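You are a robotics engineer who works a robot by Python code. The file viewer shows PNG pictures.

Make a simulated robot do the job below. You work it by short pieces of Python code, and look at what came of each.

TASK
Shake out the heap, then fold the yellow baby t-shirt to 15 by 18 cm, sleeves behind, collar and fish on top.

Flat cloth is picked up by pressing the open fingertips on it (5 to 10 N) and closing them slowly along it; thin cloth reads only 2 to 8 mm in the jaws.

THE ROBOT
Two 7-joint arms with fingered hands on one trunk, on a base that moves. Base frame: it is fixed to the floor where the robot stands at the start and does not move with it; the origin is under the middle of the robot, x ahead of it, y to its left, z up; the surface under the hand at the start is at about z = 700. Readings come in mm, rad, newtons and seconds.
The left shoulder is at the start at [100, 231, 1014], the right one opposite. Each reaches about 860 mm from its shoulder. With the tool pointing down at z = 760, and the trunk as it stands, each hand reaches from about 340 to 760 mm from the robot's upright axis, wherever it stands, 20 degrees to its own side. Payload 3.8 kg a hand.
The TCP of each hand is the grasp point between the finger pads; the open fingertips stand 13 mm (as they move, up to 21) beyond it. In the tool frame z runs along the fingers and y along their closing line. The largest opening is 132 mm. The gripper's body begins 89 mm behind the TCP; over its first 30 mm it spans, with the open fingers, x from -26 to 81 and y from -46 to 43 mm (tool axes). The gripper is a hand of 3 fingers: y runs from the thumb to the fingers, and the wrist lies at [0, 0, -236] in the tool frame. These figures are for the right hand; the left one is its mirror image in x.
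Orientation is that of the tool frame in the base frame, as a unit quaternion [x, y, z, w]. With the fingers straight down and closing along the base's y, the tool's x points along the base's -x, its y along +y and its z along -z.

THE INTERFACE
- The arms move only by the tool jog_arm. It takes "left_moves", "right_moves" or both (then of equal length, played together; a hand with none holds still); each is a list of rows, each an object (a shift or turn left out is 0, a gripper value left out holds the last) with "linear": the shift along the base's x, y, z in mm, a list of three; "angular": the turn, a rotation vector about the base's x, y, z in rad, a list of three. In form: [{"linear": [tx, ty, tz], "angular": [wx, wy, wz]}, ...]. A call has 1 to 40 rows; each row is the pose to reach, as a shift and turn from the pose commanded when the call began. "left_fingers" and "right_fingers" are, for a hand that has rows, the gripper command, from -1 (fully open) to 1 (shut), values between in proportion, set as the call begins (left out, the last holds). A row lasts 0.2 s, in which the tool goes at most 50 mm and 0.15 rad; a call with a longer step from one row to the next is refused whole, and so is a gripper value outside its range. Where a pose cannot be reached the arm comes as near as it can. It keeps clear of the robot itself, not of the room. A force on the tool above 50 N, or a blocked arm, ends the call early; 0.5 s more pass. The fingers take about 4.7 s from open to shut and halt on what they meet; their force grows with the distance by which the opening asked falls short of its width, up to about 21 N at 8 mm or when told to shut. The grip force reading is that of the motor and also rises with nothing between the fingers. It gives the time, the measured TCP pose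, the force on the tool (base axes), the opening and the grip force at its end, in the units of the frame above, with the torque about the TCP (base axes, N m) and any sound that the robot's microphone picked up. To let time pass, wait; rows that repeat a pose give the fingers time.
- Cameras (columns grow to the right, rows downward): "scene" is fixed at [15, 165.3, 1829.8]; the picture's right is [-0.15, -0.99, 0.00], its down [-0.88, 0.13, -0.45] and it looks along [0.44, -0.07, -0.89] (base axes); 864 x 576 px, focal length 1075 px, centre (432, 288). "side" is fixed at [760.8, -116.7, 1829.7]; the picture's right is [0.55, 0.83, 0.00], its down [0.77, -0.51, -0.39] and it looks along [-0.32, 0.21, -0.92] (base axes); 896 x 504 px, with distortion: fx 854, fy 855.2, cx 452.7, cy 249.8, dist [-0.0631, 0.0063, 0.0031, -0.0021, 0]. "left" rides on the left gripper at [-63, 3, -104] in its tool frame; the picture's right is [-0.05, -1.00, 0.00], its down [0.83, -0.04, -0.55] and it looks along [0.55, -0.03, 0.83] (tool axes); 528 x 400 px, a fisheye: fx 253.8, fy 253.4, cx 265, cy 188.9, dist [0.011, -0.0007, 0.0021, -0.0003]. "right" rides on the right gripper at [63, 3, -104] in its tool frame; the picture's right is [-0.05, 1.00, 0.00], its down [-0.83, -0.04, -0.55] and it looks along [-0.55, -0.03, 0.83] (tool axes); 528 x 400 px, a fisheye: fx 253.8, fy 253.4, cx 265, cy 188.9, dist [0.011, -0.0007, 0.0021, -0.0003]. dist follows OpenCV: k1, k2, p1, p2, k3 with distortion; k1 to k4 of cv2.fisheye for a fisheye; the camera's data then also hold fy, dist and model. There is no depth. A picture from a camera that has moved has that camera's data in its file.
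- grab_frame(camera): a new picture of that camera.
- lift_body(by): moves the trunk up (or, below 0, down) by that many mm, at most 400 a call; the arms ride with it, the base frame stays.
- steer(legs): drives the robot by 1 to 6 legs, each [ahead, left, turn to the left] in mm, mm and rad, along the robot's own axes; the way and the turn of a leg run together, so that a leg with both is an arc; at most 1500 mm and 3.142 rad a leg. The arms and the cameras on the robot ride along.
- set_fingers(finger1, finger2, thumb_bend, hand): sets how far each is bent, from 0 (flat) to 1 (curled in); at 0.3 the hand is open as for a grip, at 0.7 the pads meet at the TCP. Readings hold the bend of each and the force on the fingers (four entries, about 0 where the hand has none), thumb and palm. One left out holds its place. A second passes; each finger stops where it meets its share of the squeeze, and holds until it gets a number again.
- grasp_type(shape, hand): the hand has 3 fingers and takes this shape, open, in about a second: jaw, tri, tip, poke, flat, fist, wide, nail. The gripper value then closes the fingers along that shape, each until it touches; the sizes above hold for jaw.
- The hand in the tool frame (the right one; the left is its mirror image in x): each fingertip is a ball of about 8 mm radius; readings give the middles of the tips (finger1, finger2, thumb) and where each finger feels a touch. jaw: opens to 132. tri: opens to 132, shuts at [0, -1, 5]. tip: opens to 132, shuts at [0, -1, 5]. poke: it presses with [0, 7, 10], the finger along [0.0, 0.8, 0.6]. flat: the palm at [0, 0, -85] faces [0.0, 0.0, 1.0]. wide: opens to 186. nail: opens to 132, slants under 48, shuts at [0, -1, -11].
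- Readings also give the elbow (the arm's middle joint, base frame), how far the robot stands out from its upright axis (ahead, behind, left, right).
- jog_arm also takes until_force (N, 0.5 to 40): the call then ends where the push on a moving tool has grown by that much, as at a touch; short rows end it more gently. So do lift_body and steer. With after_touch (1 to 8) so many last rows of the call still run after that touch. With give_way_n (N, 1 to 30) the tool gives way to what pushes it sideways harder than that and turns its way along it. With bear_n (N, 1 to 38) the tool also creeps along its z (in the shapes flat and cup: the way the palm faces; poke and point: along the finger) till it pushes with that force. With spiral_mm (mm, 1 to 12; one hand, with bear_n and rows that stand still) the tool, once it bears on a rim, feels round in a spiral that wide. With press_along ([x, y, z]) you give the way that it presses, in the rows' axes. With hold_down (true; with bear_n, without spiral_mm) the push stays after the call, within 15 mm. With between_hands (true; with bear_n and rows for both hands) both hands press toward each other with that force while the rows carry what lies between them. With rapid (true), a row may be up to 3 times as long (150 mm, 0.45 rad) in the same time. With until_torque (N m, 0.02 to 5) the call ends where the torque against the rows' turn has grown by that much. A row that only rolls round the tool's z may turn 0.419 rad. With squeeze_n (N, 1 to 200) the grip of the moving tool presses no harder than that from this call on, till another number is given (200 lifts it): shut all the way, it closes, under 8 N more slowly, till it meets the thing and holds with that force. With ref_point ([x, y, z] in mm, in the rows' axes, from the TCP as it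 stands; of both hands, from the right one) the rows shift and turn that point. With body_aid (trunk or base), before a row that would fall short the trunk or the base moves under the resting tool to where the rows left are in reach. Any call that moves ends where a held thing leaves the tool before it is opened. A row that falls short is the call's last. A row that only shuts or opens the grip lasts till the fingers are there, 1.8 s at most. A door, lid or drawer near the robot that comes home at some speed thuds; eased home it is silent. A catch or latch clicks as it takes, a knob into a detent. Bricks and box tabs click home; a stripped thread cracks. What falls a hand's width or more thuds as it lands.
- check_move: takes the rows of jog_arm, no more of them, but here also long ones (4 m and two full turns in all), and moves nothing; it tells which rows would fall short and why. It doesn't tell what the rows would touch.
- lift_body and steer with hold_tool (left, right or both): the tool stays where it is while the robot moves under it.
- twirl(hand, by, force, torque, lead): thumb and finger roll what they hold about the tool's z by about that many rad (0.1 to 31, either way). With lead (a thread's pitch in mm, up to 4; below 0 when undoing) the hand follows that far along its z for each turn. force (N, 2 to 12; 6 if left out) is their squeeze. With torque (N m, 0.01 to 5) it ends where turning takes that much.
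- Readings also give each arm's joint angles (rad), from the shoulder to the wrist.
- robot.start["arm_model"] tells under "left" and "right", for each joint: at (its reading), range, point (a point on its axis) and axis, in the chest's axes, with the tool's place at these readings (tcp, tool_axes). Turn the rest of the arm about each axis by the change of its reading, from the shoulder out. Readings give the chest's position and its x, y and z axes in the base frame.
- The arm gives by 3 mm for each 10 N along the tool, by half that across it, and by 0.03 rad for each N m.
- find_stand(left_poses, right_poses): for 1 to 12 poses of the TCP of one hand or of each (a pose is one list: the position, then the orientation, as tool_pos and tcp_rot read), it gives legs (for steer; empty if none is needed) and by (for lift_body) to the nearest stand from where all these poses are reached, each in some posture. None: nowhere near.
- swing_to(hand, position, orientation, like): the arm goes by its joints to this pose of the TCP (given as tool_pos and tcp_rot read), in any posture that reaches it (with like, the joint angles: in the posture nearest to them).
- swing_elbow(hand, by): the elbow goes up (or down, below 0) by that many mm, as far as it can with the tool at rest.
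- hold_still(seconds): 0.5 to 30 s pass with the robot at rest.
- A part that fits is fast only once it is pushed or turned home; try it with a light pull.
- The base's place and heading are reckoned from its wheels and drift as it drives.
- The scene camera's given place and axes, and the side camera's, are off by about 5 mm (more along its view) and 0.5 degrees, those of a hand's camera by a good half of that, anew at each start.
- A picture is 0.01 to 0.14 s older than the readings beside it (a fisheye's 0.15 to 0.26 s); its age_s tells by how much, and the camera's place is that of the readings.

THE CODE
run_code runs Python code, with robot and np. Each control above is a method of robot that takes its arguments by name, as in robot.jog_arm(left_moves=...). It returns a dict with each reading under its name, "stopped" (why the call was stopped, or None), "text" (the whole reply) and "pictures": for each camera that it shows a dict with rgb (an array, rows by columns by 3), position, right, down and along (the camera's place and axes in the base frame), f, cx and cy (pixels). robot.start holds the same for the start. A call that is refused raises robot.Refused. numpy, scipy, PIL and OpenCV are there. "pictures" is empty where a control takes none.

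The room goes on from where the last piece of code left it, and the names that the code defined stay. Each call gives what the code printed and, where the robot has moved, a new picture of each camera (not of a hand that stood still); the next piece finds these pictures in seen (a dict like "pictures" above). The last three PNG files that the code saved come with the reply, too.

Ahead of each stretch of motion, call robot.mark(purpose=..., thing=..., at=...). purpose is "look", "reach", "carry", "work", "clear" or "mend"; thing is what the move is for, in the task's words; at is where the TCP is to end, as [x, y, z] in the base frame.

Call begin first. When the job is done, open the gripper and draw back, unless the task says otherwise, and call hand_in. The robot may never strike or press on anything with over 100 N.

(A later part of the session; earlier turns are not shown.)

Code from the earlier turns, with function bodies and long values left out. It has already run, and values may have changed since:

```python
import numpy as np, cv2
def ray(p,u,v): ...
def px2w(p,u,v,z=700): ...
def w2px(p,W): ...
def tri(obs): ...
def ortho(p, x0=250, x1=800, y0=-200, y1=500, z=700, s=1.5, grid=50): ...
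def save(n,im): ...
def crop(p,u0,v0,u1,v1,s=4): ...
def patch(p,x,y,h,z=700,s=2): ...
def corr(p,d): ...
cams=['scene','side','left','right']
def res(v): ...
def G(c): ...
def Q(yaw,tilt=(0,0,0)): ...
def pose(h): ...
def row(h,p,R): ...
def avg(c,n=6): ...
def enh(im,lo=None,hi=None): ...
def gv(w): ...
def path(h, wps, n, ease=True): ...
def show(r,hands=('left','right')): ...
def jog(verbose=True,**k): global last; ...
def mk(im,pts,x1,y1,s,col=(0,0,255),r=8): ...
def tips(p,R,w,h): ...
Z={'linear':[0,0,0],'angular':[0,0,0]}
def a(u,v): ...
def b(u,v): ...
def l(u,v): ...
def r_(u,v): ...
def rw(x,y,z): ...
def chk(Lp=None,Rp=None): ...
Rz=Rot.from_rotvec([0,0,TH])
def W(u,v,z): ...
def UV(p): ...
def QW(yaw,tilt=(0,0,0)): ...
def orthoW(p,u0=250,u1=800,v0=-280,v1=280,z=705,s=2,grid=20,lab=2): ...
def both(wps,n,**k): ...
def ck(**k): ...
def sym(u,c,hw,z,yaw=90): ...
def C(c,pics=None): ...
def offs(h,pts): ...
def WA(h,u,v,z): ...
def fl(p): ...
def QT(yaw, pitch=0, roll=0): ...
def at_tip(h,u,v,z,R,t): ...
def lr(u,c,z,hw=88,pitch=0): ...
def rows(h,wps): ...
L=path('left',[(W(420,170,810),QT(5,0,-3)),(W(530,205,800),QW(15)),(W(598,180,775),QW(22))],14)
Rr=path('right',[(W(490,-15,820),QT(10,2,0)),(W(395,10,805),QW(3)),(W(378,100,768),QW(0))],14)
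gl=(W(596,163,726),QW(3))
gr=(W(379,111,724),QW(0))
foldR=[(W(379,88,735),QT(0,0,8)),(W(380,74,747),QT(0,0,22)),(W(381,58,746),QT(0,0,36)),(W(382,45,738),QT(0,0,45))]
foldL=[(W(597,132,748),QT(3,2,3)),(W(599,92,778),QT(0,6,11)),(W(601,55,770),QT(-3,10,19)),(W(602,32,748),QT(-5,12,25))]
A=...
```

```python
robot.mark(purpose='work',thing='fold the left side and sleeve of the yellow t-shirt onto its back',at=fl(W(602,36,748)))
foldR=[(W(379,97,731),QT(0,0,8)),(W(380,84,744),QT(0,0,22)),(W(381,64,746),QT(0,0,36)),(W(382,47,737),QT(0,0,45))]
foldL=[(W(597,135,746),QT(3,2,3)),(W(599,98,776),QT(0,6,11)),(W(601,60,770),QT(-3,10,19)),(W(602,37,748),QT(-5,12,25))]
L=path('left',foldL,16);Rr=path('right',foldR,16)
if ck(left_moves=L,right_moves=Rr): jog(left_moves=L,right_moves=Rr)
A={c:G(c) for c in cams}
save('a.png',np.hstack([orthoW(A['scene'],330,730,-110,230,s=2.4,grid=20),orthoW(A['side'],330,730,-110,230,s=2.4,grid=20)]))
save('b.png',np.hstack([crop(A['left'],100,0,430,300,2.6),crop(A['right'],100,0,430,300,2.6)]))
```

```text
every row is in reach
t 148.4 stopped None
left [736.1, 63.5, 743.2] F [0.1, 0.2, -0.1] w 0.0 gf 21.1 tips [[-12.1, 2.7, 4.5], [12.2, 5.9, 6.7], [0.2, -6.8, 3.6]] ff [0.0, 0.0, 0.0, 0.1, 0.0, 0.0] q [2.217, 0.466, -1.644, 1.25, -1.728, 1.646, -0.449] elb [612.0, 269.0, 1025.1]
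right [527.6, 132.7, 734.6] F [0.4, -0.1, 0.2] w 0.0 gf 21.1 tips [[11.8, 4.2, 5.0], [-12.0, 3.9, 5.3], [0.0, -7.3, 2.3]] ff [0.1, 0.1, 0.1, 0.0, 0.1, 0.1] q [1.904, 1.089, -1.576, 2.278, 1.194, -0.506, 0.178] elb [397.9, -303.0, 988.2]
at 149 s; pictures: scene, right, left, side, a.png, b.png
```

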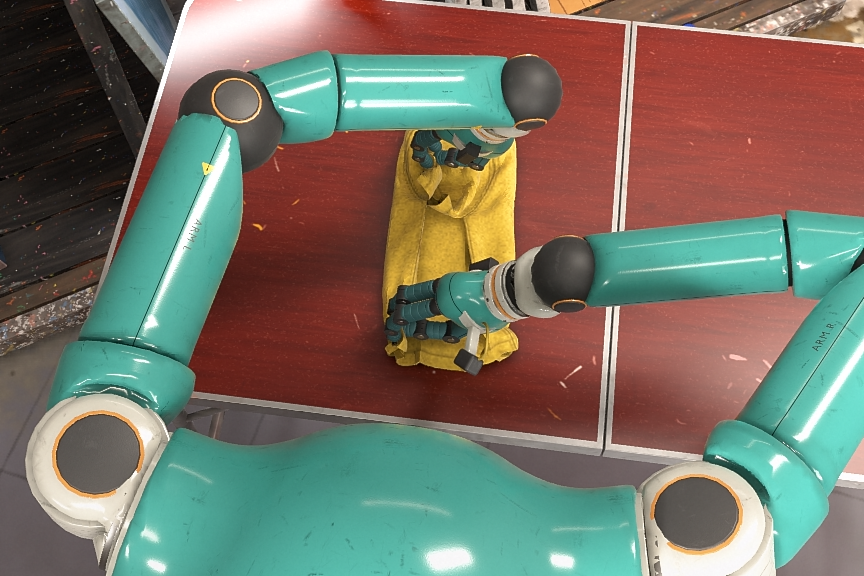

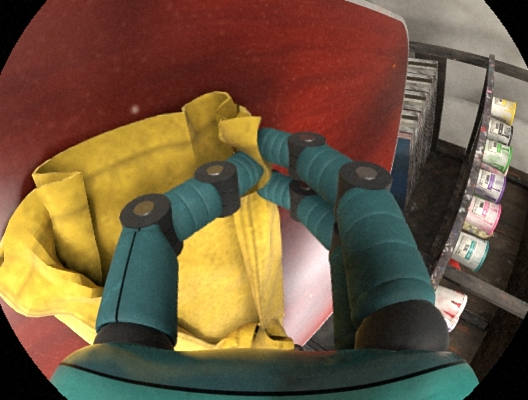

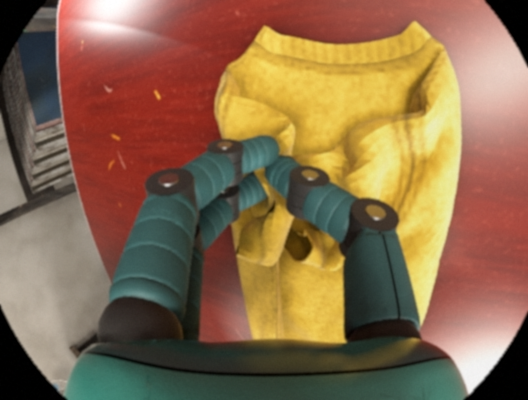

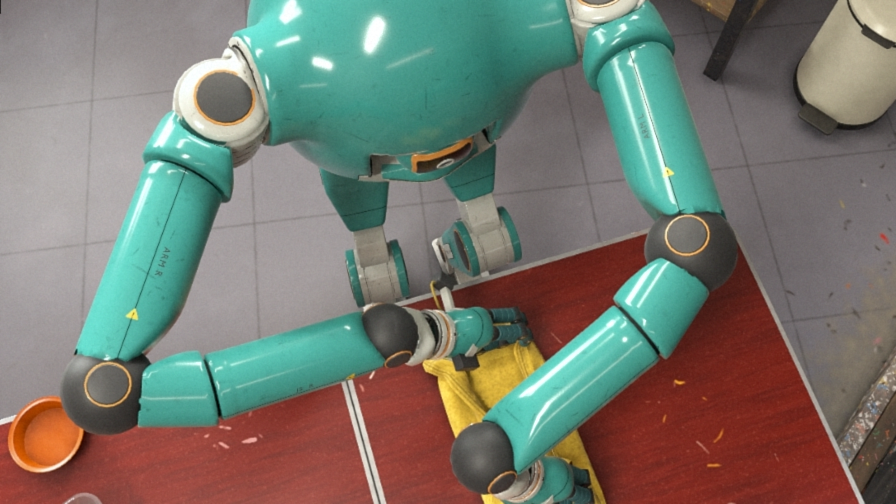

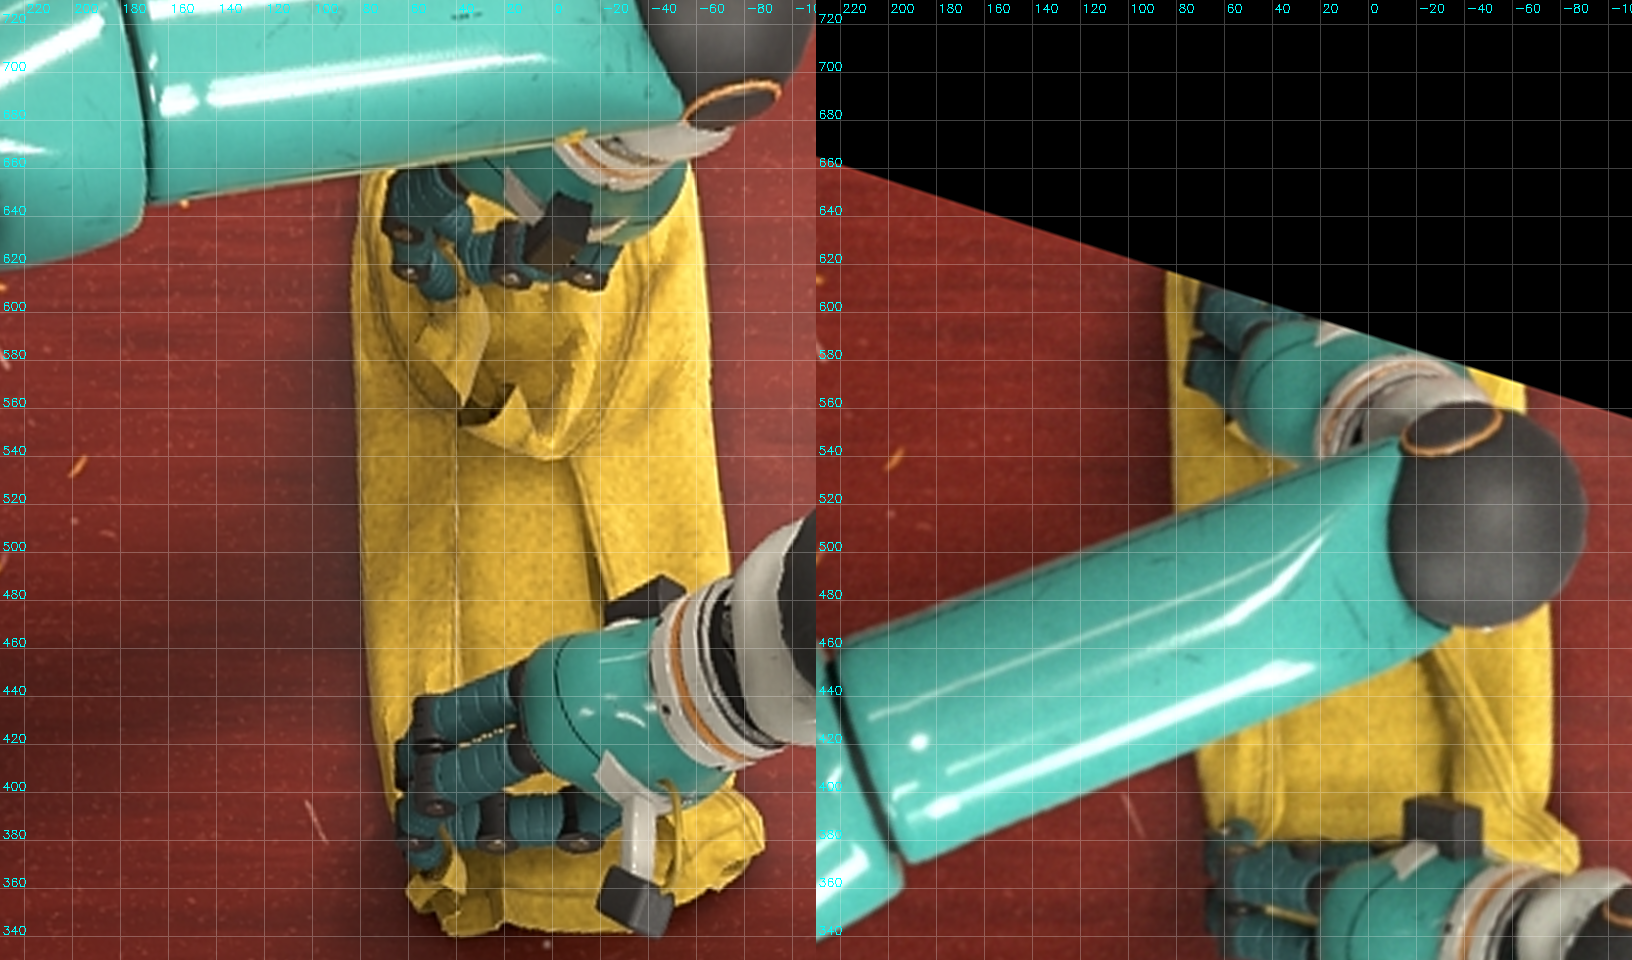

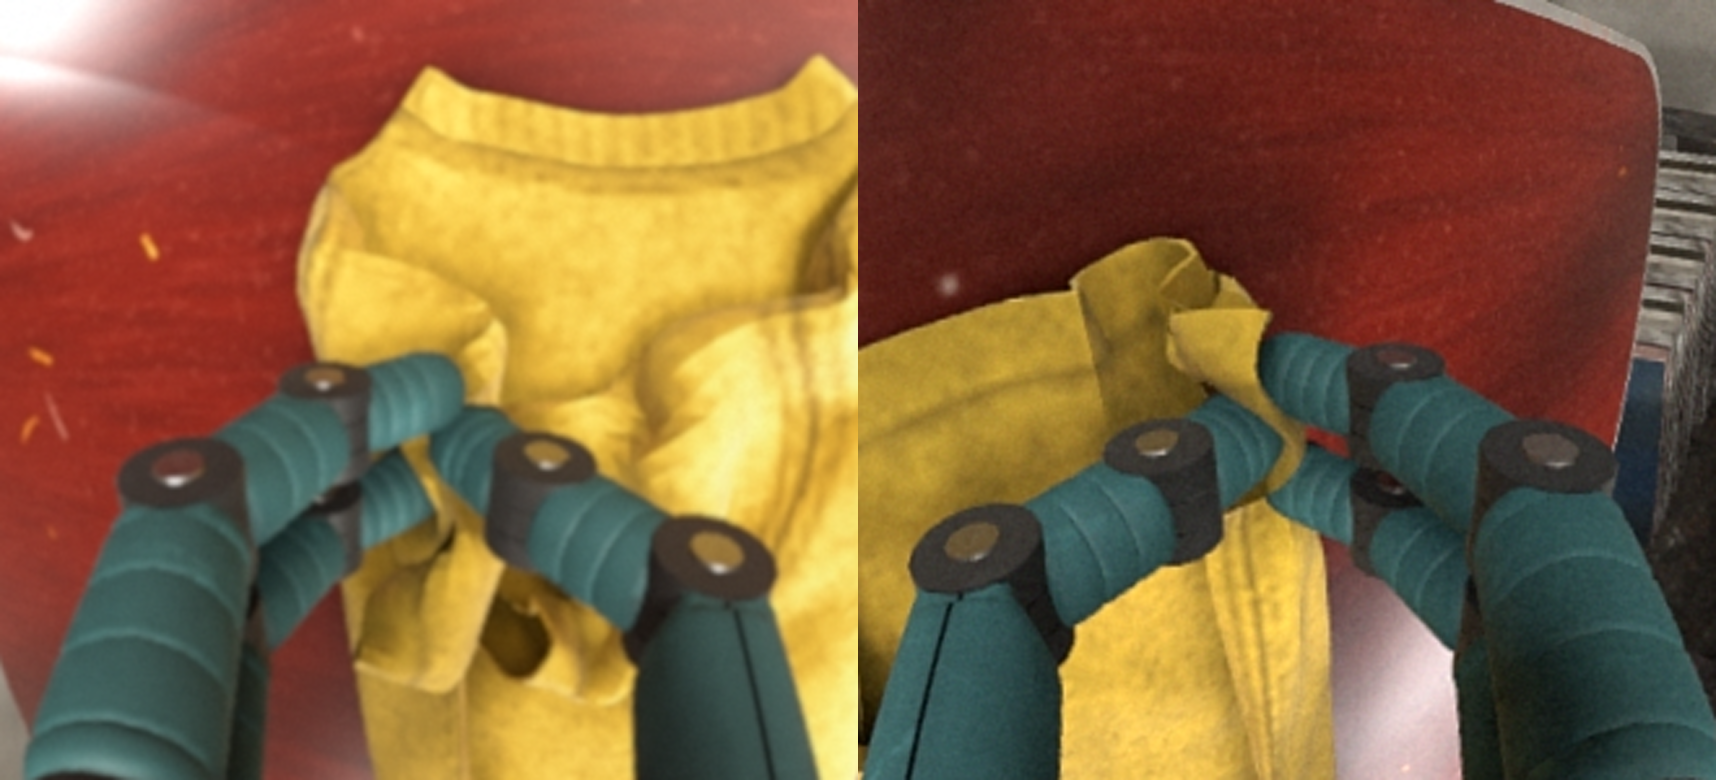

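```python
robot.mark(purpose='clear',thing='left side of the yellow t-shirt',at=fl(W(590,110,820)))
Rr=rows('right',[(W(u,v,z),QT(y,0,r)) for u,v,z,y,r in((382,47,737,0,45),(382,46,738,0,45),(382,43,739,0,45),(382,36,739,0,44),(382,24,742,0,41),(383,8,752,2,35),(388,-15,770,5,29),(398,-45,790,9,23),(412,-75,805,14,17),(430,-105,815,19,12),(448,-128,820,24,8),(462,-140,822,28,5))])
L=rows('left',[(W(u,v,z),QT(y,p,r)) for u,v,z,y,p,r in((602,37,745,-5,12,25),(602,36,745,-5,12,25),(602,33,746,-5,12,25),(602,28,749,-5,12,24),(602,24,758,-5,12,22),(602,26,776,-3,11,18),(602,42,796,1,10,13),(600,70,812,6,8,8),(597,100,822,12,6,4),(594,130,826,18,4,1),(591,152,826,24,2,0),(590,165,824,28,0,0))])
if ck(left_moves=L,right_moves=Rr): jog(left_moves=L,right_moves=Rr,left_fingers=gv(24),right_fingers=gv(24))
A={c:avg(c,3) for c in cams}
save('a.png',np.hstack([orthoW(A['scene'],320,710,-120,140,s=3,grid=20,z=710),orthoW(A['side'],320,710,-120,140,s=3,grid=20,z=710)]))
```

```text
every row is in reach
t 152.3 stopped None
left [759.1, 188.5, 824.1] F [-0.1, 0.3, -0.2] w 24.8 gf 0.0 tips [[-12.3, 19.9, 4.9], [12.1, 19.5, 4.7], [-0.1, -21.8, 3.8]] ff [0.1, 0.0, 0.0, 0.1, 0.0, 0.1] q [2.161, 1.054, -1.4, 1.496, -1.396, 1.573, -0.164] elb [626.1, 453.8, 1056.0]
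right [552.0, -69.2, 821.8] F [0.0, -0.2, 0.2] w 24.5 gf 0.0 tips [[11.8, 20.2, 4.8], [-11.7, 21.1, 4.6], [-0.3, -21.9, 3.6]] ff [0.0, 0.1, 0.0, 0.1, 0.1, 0.0] q [2.33, 1.286, -1.599, 2.072, 1.852, -1.321, -0.813] elb [357.3, -315.0, 1100.0]
at 152 s; pictures: scene, right, left, side, a.png
```

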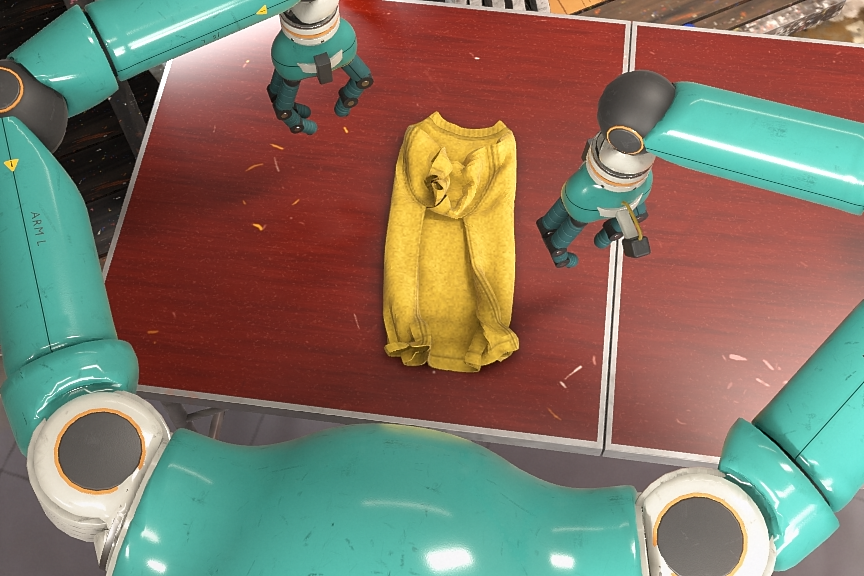

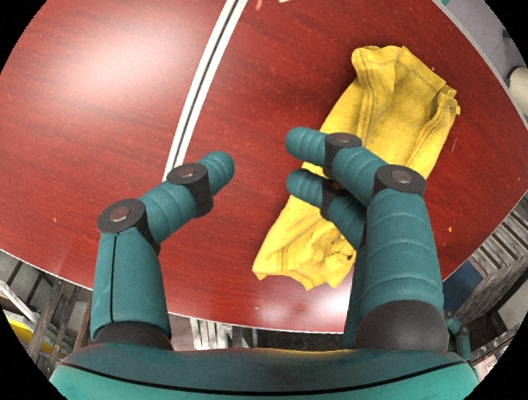

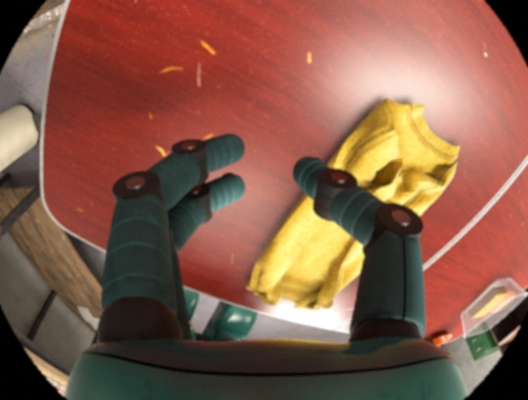

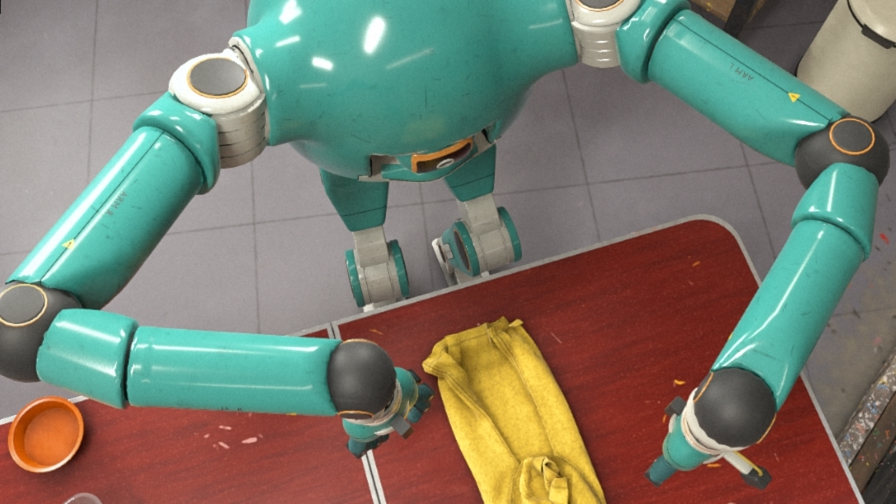

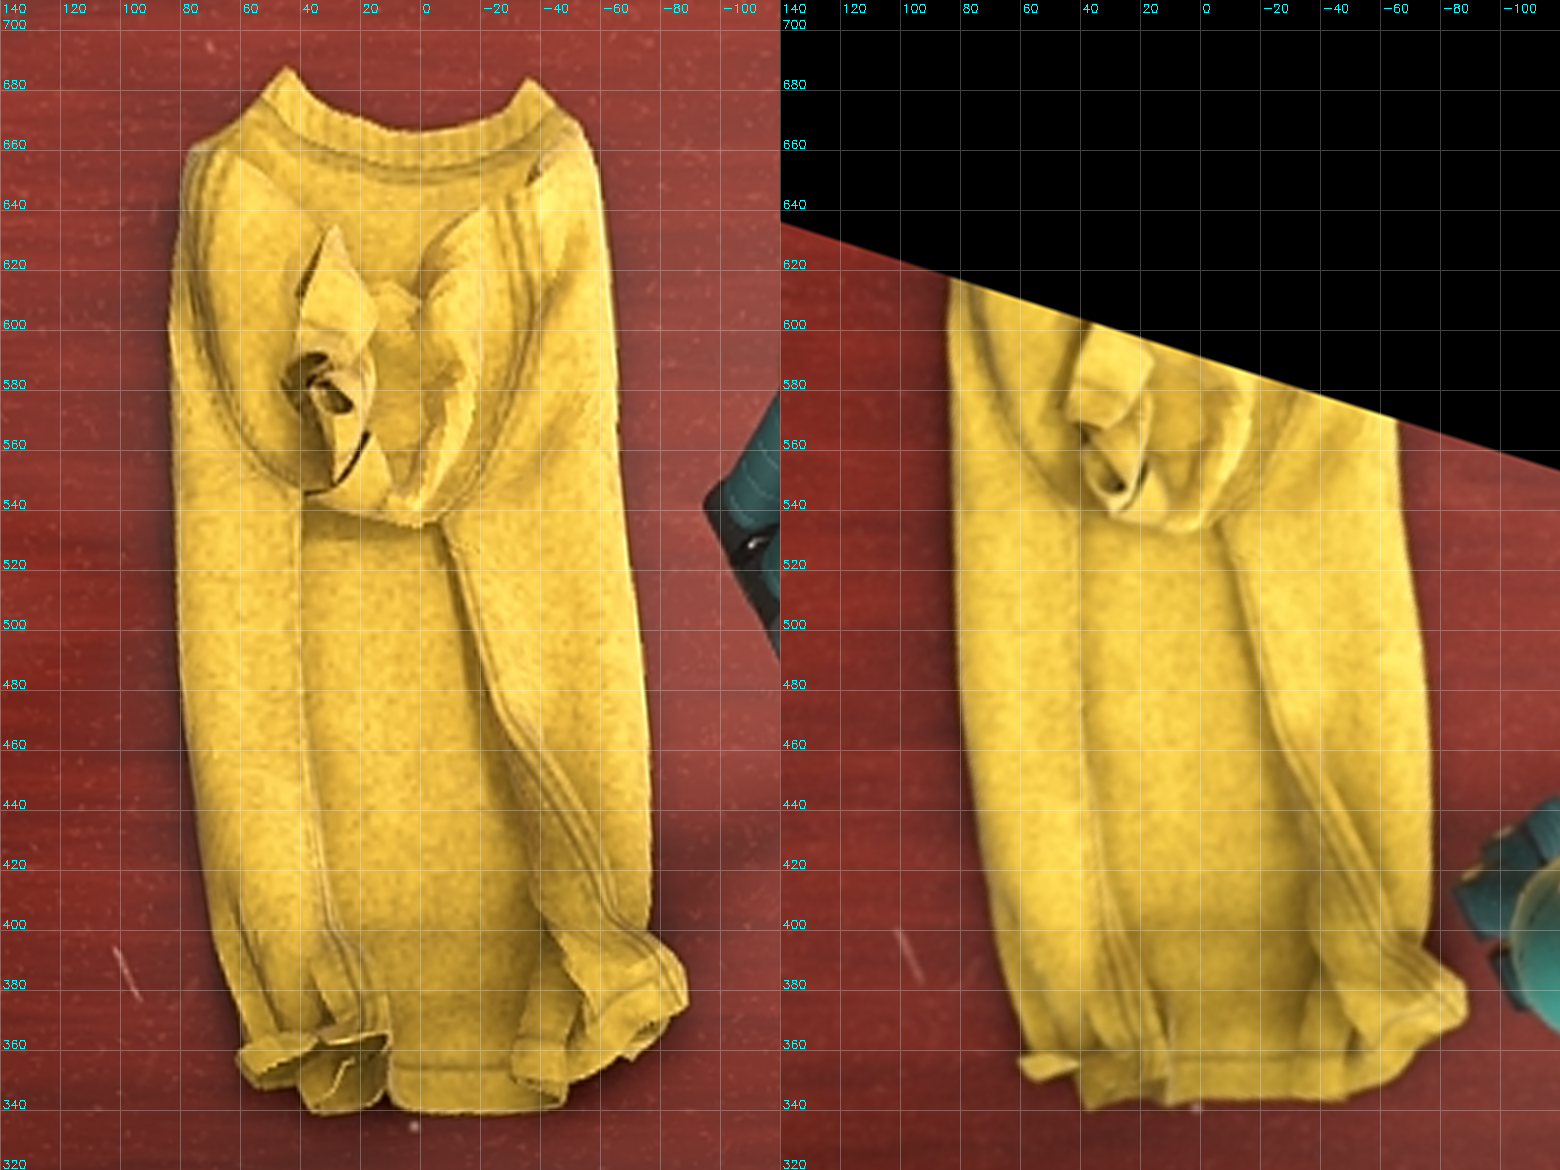

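```python
def ff(u,z,pitch,roll,du=4,c=None,hw=55,yl=93,yr=93):
    c=(10+(u-600)*0.055+5) if c is None else c
    return ((W(u-du/2,c+hw,z),QT(yl,pitch,-roll)),(W(u+du/2,c-hw,z),QT(yr,pitch,roll)))
for roll0,pe,re in((0,25,15),(8,30,20),(8,40,30),(8,45,20)):
    print(roll0,pe,re)
    wp=[ff(655,770,0,roll0),ff(655,724,0,roll0),ff(600,785,8,roll0),ff(500,830,20,(roll0+re)/2),ff(410,795,pe-3,re),ff(362,750,pe,re),ff(335,752,pe,re)]
    ck(left_moves=[row('left',*w[0]) for w in wp],right_moves=[row('right',*w[1]) for w in wp])
def so(u,v,z=710): return (A['scene'],*w2px(A['scene'],W(u,v,z))[0])
def si(u,v,z=710): return (A['side'],*w2px(A['side'],W(u,v,z))[0])
for n,o in dict(cuffL=[so(551,27),si(541,26)],sleeveR=[so(535,2),si(533,8)],hemL=[so(358,61),si(355,61)],hemR=[so(377,-89),si(370,-89)],seamL=[so(545,39),si(540,40)]).items():
    X,e=tri(o);print(n,UV(X).round(),e)
```

```text
0 25 15
left hand would fall short: row 5, 6, 7 (row 5: joint 4 at its end (1 is at the shoulder); short by 3.0 mm and 0.0 rad; the last pose is in reach with the trunk moved by 100.0 mm; with body_aid the robot looks for a place from which the rows are in reach)
right hand would fall short: row 6, 7 (row 6: joint 4 at its end (1 is at the shoulder); short by 65.0 mm and 0.052 rad; the last pose is in reach with the trunk moved by 100.0 mm; with body_aid the robot looks for a place from which the rows are in reach)
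8 30 20
left hand would fall short: row 5, 6, 7 (row 5: joint 4 at its end (1 is at the shoulder); short by 24.0 mm and 0.035 rad; the last pose is in reach with the trunk moved by 150.0 mm; with body_aid the robot looks for a place from which the rows are in reach)
right hand would fall short: row 5, 6, 7 (row 5: joint 4 at its end (1 is at the shoulder); short by 20.0 mm and 0.035 rad; the last pose is in reach with the trunk moved by 150.0 mm; with body_aid the robot looks for a place from which the rows are in reach)
8 40 30
left hand would fall short: row 5, 6, 7 (row 5: joint 4 at its end (1 is at the shoulder); short by 47.0 mm and 0.175 rad; the last pose is in reach with the trunk moved by 150.0 mm; with body_aid the robot looks for a place from which the rows are in reach)
right hand would fall short: row 5, 6, 7 (row 5: joint 4 at its end (1 is at the shoulder); short by 43.0 mm and 0.157 rad; the last pose is in reach with the trunk moved by 150.0 mm; with body_aid the robot looks for a place from which the rows are in reach)
8 45 20
left hand would fall short: row 5, 6, 7 (row 5: joint 4 at its end (1 is at the shoulder); short by 46.0 mm and 0.192 rad; the last pose is in reach with the trunk moved by 100.0 mm; with body_aid the robot looks for a place from which the rows are in reach)
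right hand would fall short: row 5, 6, 7 (row 5: joint 4 at its end (1 is at the shoulder); short by 42.0 mm and 0.175 rad; the last pose is in reach with the trunk moved by 100.0 mm; with body_aid the robot looks for a place from which the rows are in reach)
cuffL [543.  25. 724.] [array([0.7, 0.2]), array([ 0.7, -0.2])]
sleeveR [533.   5. 714.] [array([-2.3, -0.6]), array([-2.2,  0.5])]
hemL [356.  60. 714.] [array([0.1, 0. ]), array([ 0.1, -0. ])]
hemR [373. -89. 720.] [array([0.3, 0.1]), array([ 0.2, -0. ])]
seamL [541.  39. 717.] [array([-0.2, -0.1]), array([-0.2,  0.1])]
at 152 s; pictures: scene, side
```

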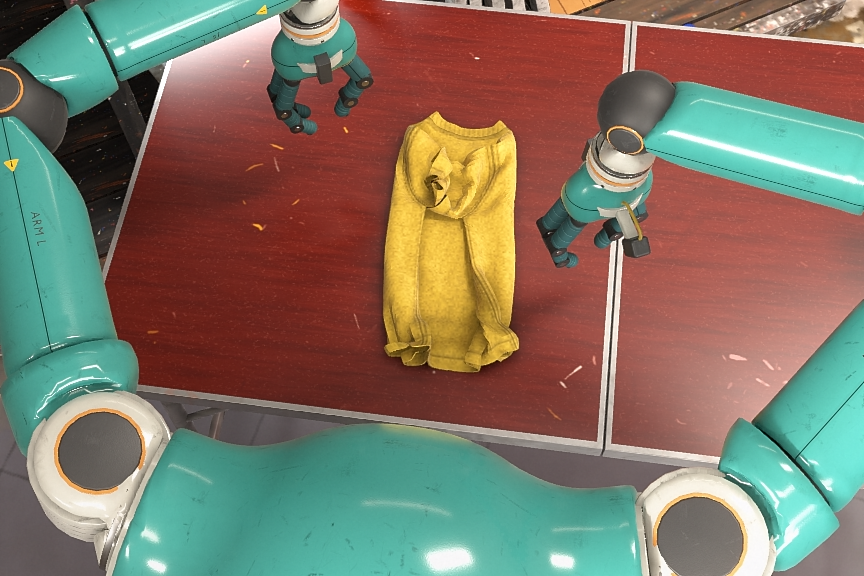

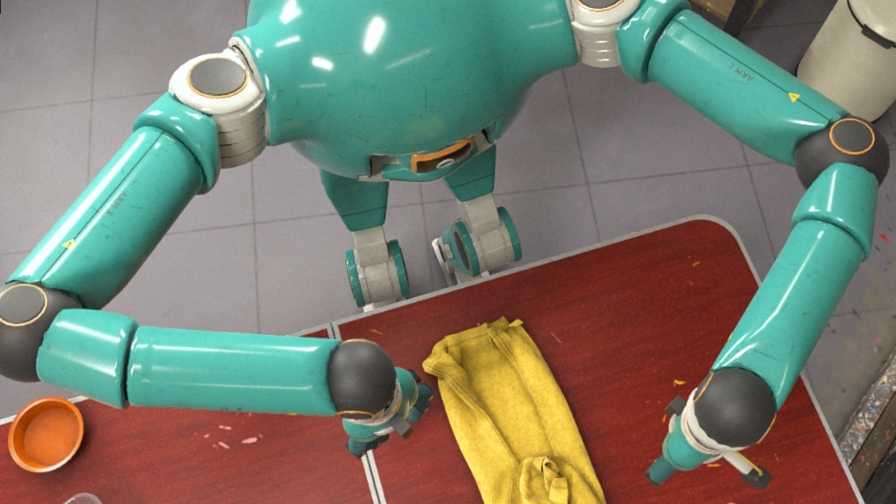

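```python
for pe,re in((0,0),(8,0),(12,0),(16,0),(20,0),(12,5)):
    print(pe,re)
    wp=[ff(655,770,0,0),ff(655,724,0,0),ff(600,785,5,0),ff(500,830,pe,re/2),ff(410,795,pe,re),ff(362,750,pe,re),ff(335,752,pe*.5,re)]
    ck(left_moves=[row('left',*w[0]) for w in wp],right_moves=[row('right',*w[1]) for w in wp])
print('as if 110 farther from the body')
for pe,re in((35,0),(45,0),(45,10)):
    print(pe,re)
    wp=[ff(655,770,0,0),ff(610,830,15,re/2,c=8),ff(520,795,pe-8,re,c=4),ff(472,750,pe,re,c=2),ff(440,752,pe-5,re,c=0)]
    ck(left_moves=[row('left',*w[0]) for w in wp],right_moves=[row('right',*w[1]) for w in wp])
```

```text
0 0
every row is in reach
8 0
every row is in reach
12 0
every row is in reach
16 0
every row is in reach
20 0
every row is in reach
12 5
every row is in reach
as if 110 farther from the body
35 0
every row is in reach
45 0
every row is in reach
45 10
every row is in reach
at 152 s; pictures: scene, side
```

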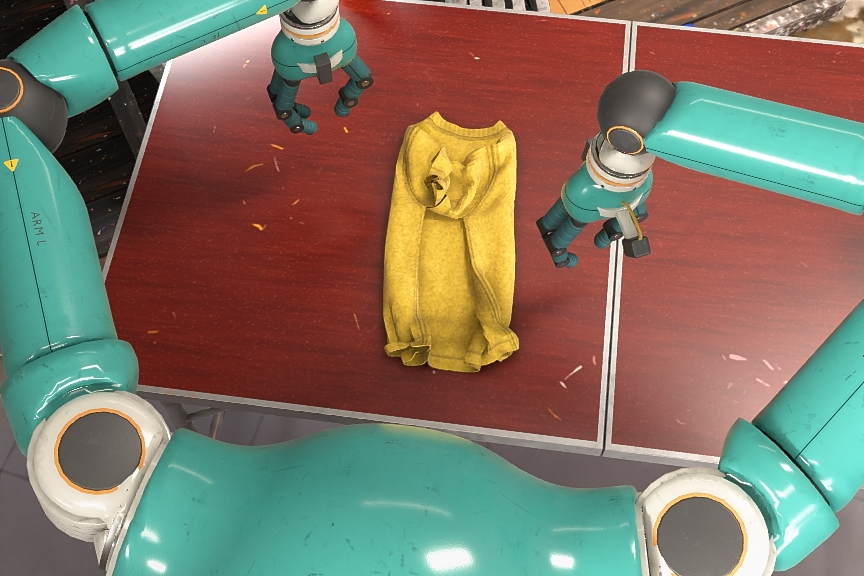

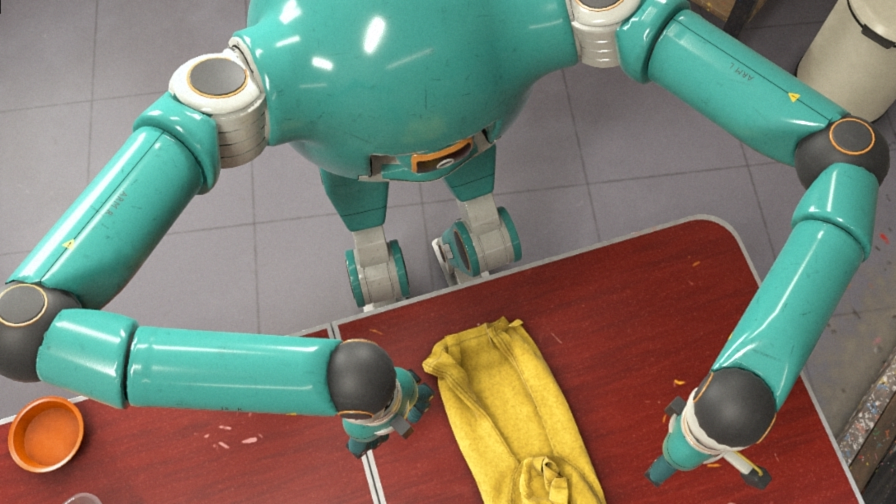

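```python
robot.mark(purpose='reach',thing='shoulder corners of the yellow t-shirt',at=fl(W(657,66,720)))
L=path('left',[(W(640,105,805),QW(70)),(W(655,68,770),QW(95))],12)
Rr=path('right',[(W(610,-85,810),QW(68)),(W(660,-44,770),QW(88))],12)
if ck(left_moves=L,right_moves=Rr): 
    jog(left_moves=L,right_moves=Rr,left_fingers=gv(28),right_fingers=gv(28))
    A={c:avg(c,2) for c in cams}
    a1=orthoW(A['left'],590,720,0,130,s=6,z=712);a2=orthoW(A['right'],590,720,-110,20,s=6,z=712)
    def tipsW(u,v,yaw,w): return [(np.array([u,v,0])+Q(yaw).apply(t))[:2] for t in([12,w/2+8,5],[-12,w/2+8,5],[0,-w/2-8,5])]
    mk(a1,tipsW(657,66,95,28),720,130,6);mk(a2,tipsW(664,-42,88,28),720,20,6)
    save('a.png',np.hstack([a1,a2]))
```

```text
every row is in reach
t 155.2 stopped None
left [795.8, 77.4, 769.4] F [0.2, 0.4, 0.0] w 28.3 gf 0.1 tips [[-12.0, 22.0, 5.0], [11.7, 22.1, 5.2], [0.5, -23.1, 3.8]] ff [0.0, 0.0, 0.0, 0.0, 0.1, 0.0] q [2.152, 0.639, -1.47, 0.979, -1.438, 1.497, 0.892] elb [628.9, 324.9, 1023.9]
right [769.5, -32.0, 770.1] F [0.2, -0.3, 0.5] w 27.4 gf 0.0 tips [[11.5, 22.7, 4.6], [-11.6, 22.2, 5.1], [-0.2, -22.5, 3.6]] ff [0.0, 0.1, 0.0, 0.0, 0.1, 0.0] q [2.196, 0.576, -1.55, 0.892, 1.785, -1.463, -2.33] elb [494.0, -148.9, 1030.0]
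at 155 s; pictures: scene, right, left, side, a.png
```

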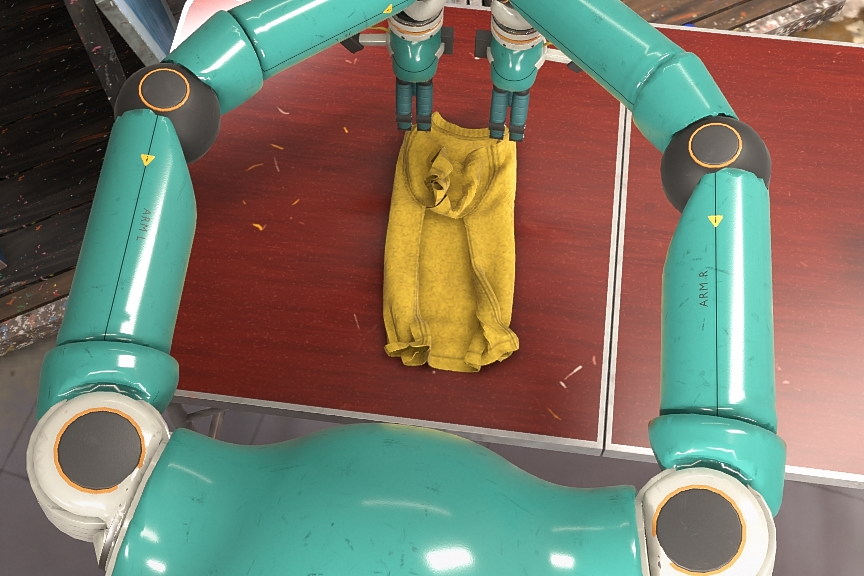

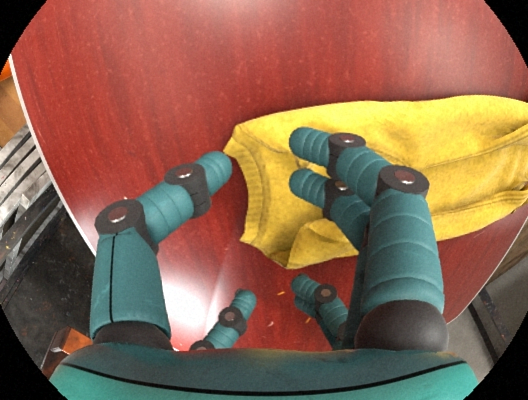

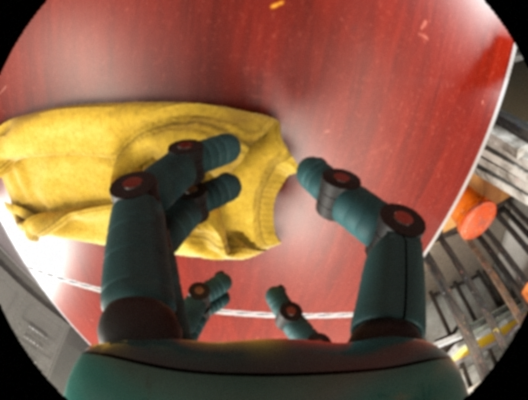

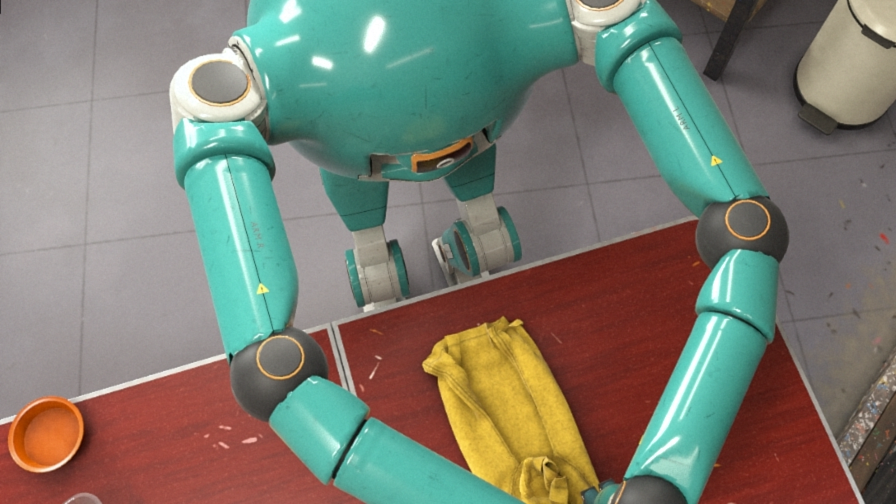

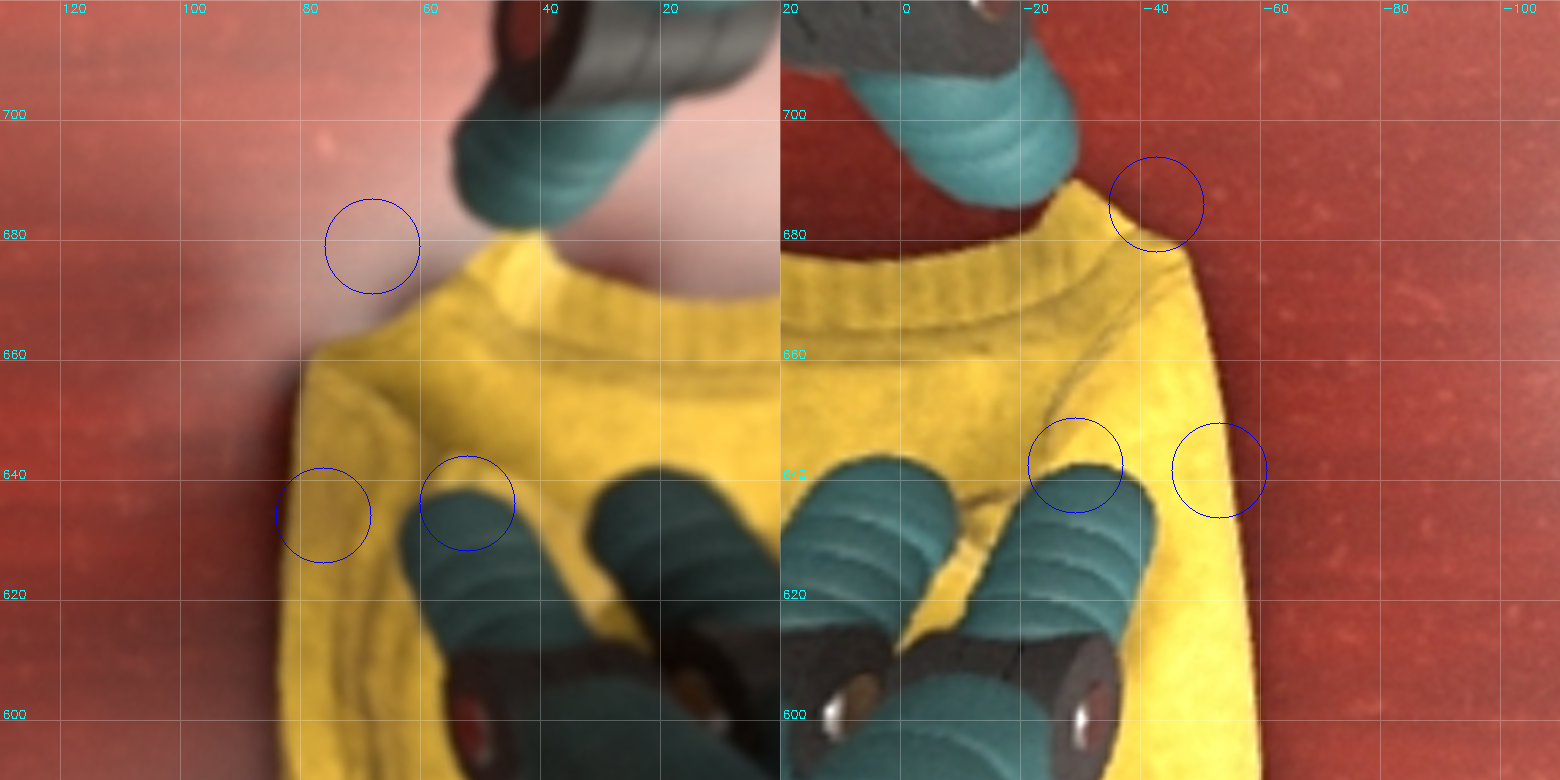

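```python
L=path('left',[(W(654,66,725),QW(95))],5);Rr=path('right',[(W(668,-41,725),QW(88))],5)
if ck(left_moves=L,right_moves=Rr):
    jog(left_moves=L,right_moves=Rr,verbose=False)
    jog(left_moves=[Z]*5,right_moves=[Z]*5,bear_n=8)
    B={c:G(c) for c in('left','right')}
    sh=[{'linear':fl(Rz.apply([-d,0,0])),'angular':[0,0,0]} for d in(3,6,9,12,13,13)]
    jog(left_moves=sh,right_moves=sh,bear_n=8,left_fingers=1,right_fingers=1)
    A={c:G(c) for c in cams}
    save('a.png',np.vstack([np.hstack([crop(X['left'],130,70,400,270,3),crop(X['right'],130,70,400,270,3)]) for X in(B,A)]))
```

```text
every row is in reach
t 158.1 stopped None
left [793.1, 75.9, 721.5] F [0.1, 0.8, 8.1] w 28.3 gf 0.0 tips [[-12.3, 20.7, 5.0], [12.2, 21.1, 4.5], [0.5, -23.1, 3.8]] ff [0.0, 0.0, 0.0, 0.1, 0.0, 0.1] q [2.079, 0.609, -1.484, 0.956, -1.464, 1.428, 0.878] elb [628.9, 322.0, 996.9]
right [777.2, -30.5, 723.5] F [-0.8, -0.8, 7.8] w 27.5 gf 0.1 tips [[11.5, 22.7, 4.6], [-11.6, 22.2, 5.1], [-0.2, -22.5, 3.6]] ff [0.0, 0.0, 0.1, 0.0, 0.0, 0.0] q [2.122, 0.499, -1.548, 0.778, 1.742, -1.417, -2.375] elb [500.0, -132.0, 1000.0]
t 159.9 stopped None
left [780.1, 78.3, 721.8] F [-1.7, 0.7, 8.7] w 0.0 gf 1.2 tips [[-12.4, 5.3, 4.0], [11.2, 3.0, 5.1], [0.4, -10.9, 5.4]] ff [0.0, 0.0, 0.0, 0.0, 0.0, 0.0] q [2.079, 0.648, -1.485, 1.059, -1.471, 1.417, 0.941] elb [631.0, 334.1, 999.9]
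right [764.9, -26.0, 723.8] F [-0.5, 0.3, 8.5] w 0.0 gf 7.1 tips [[12.3, 8.3, 4.8], [-11.8, 4.8, 6.9], [-0.2, -8.3, 5.4]] ff [0.1, 0.1, 0.0, 0.0, 0.0, 0.1] q [2.121, 0.548, -1.546, 0.899, 1.731, -1.407, -2.307] elb [496.0, -147.3, 1003.1]
at 161 s; pictures: scene, right, left, side, a.png
```

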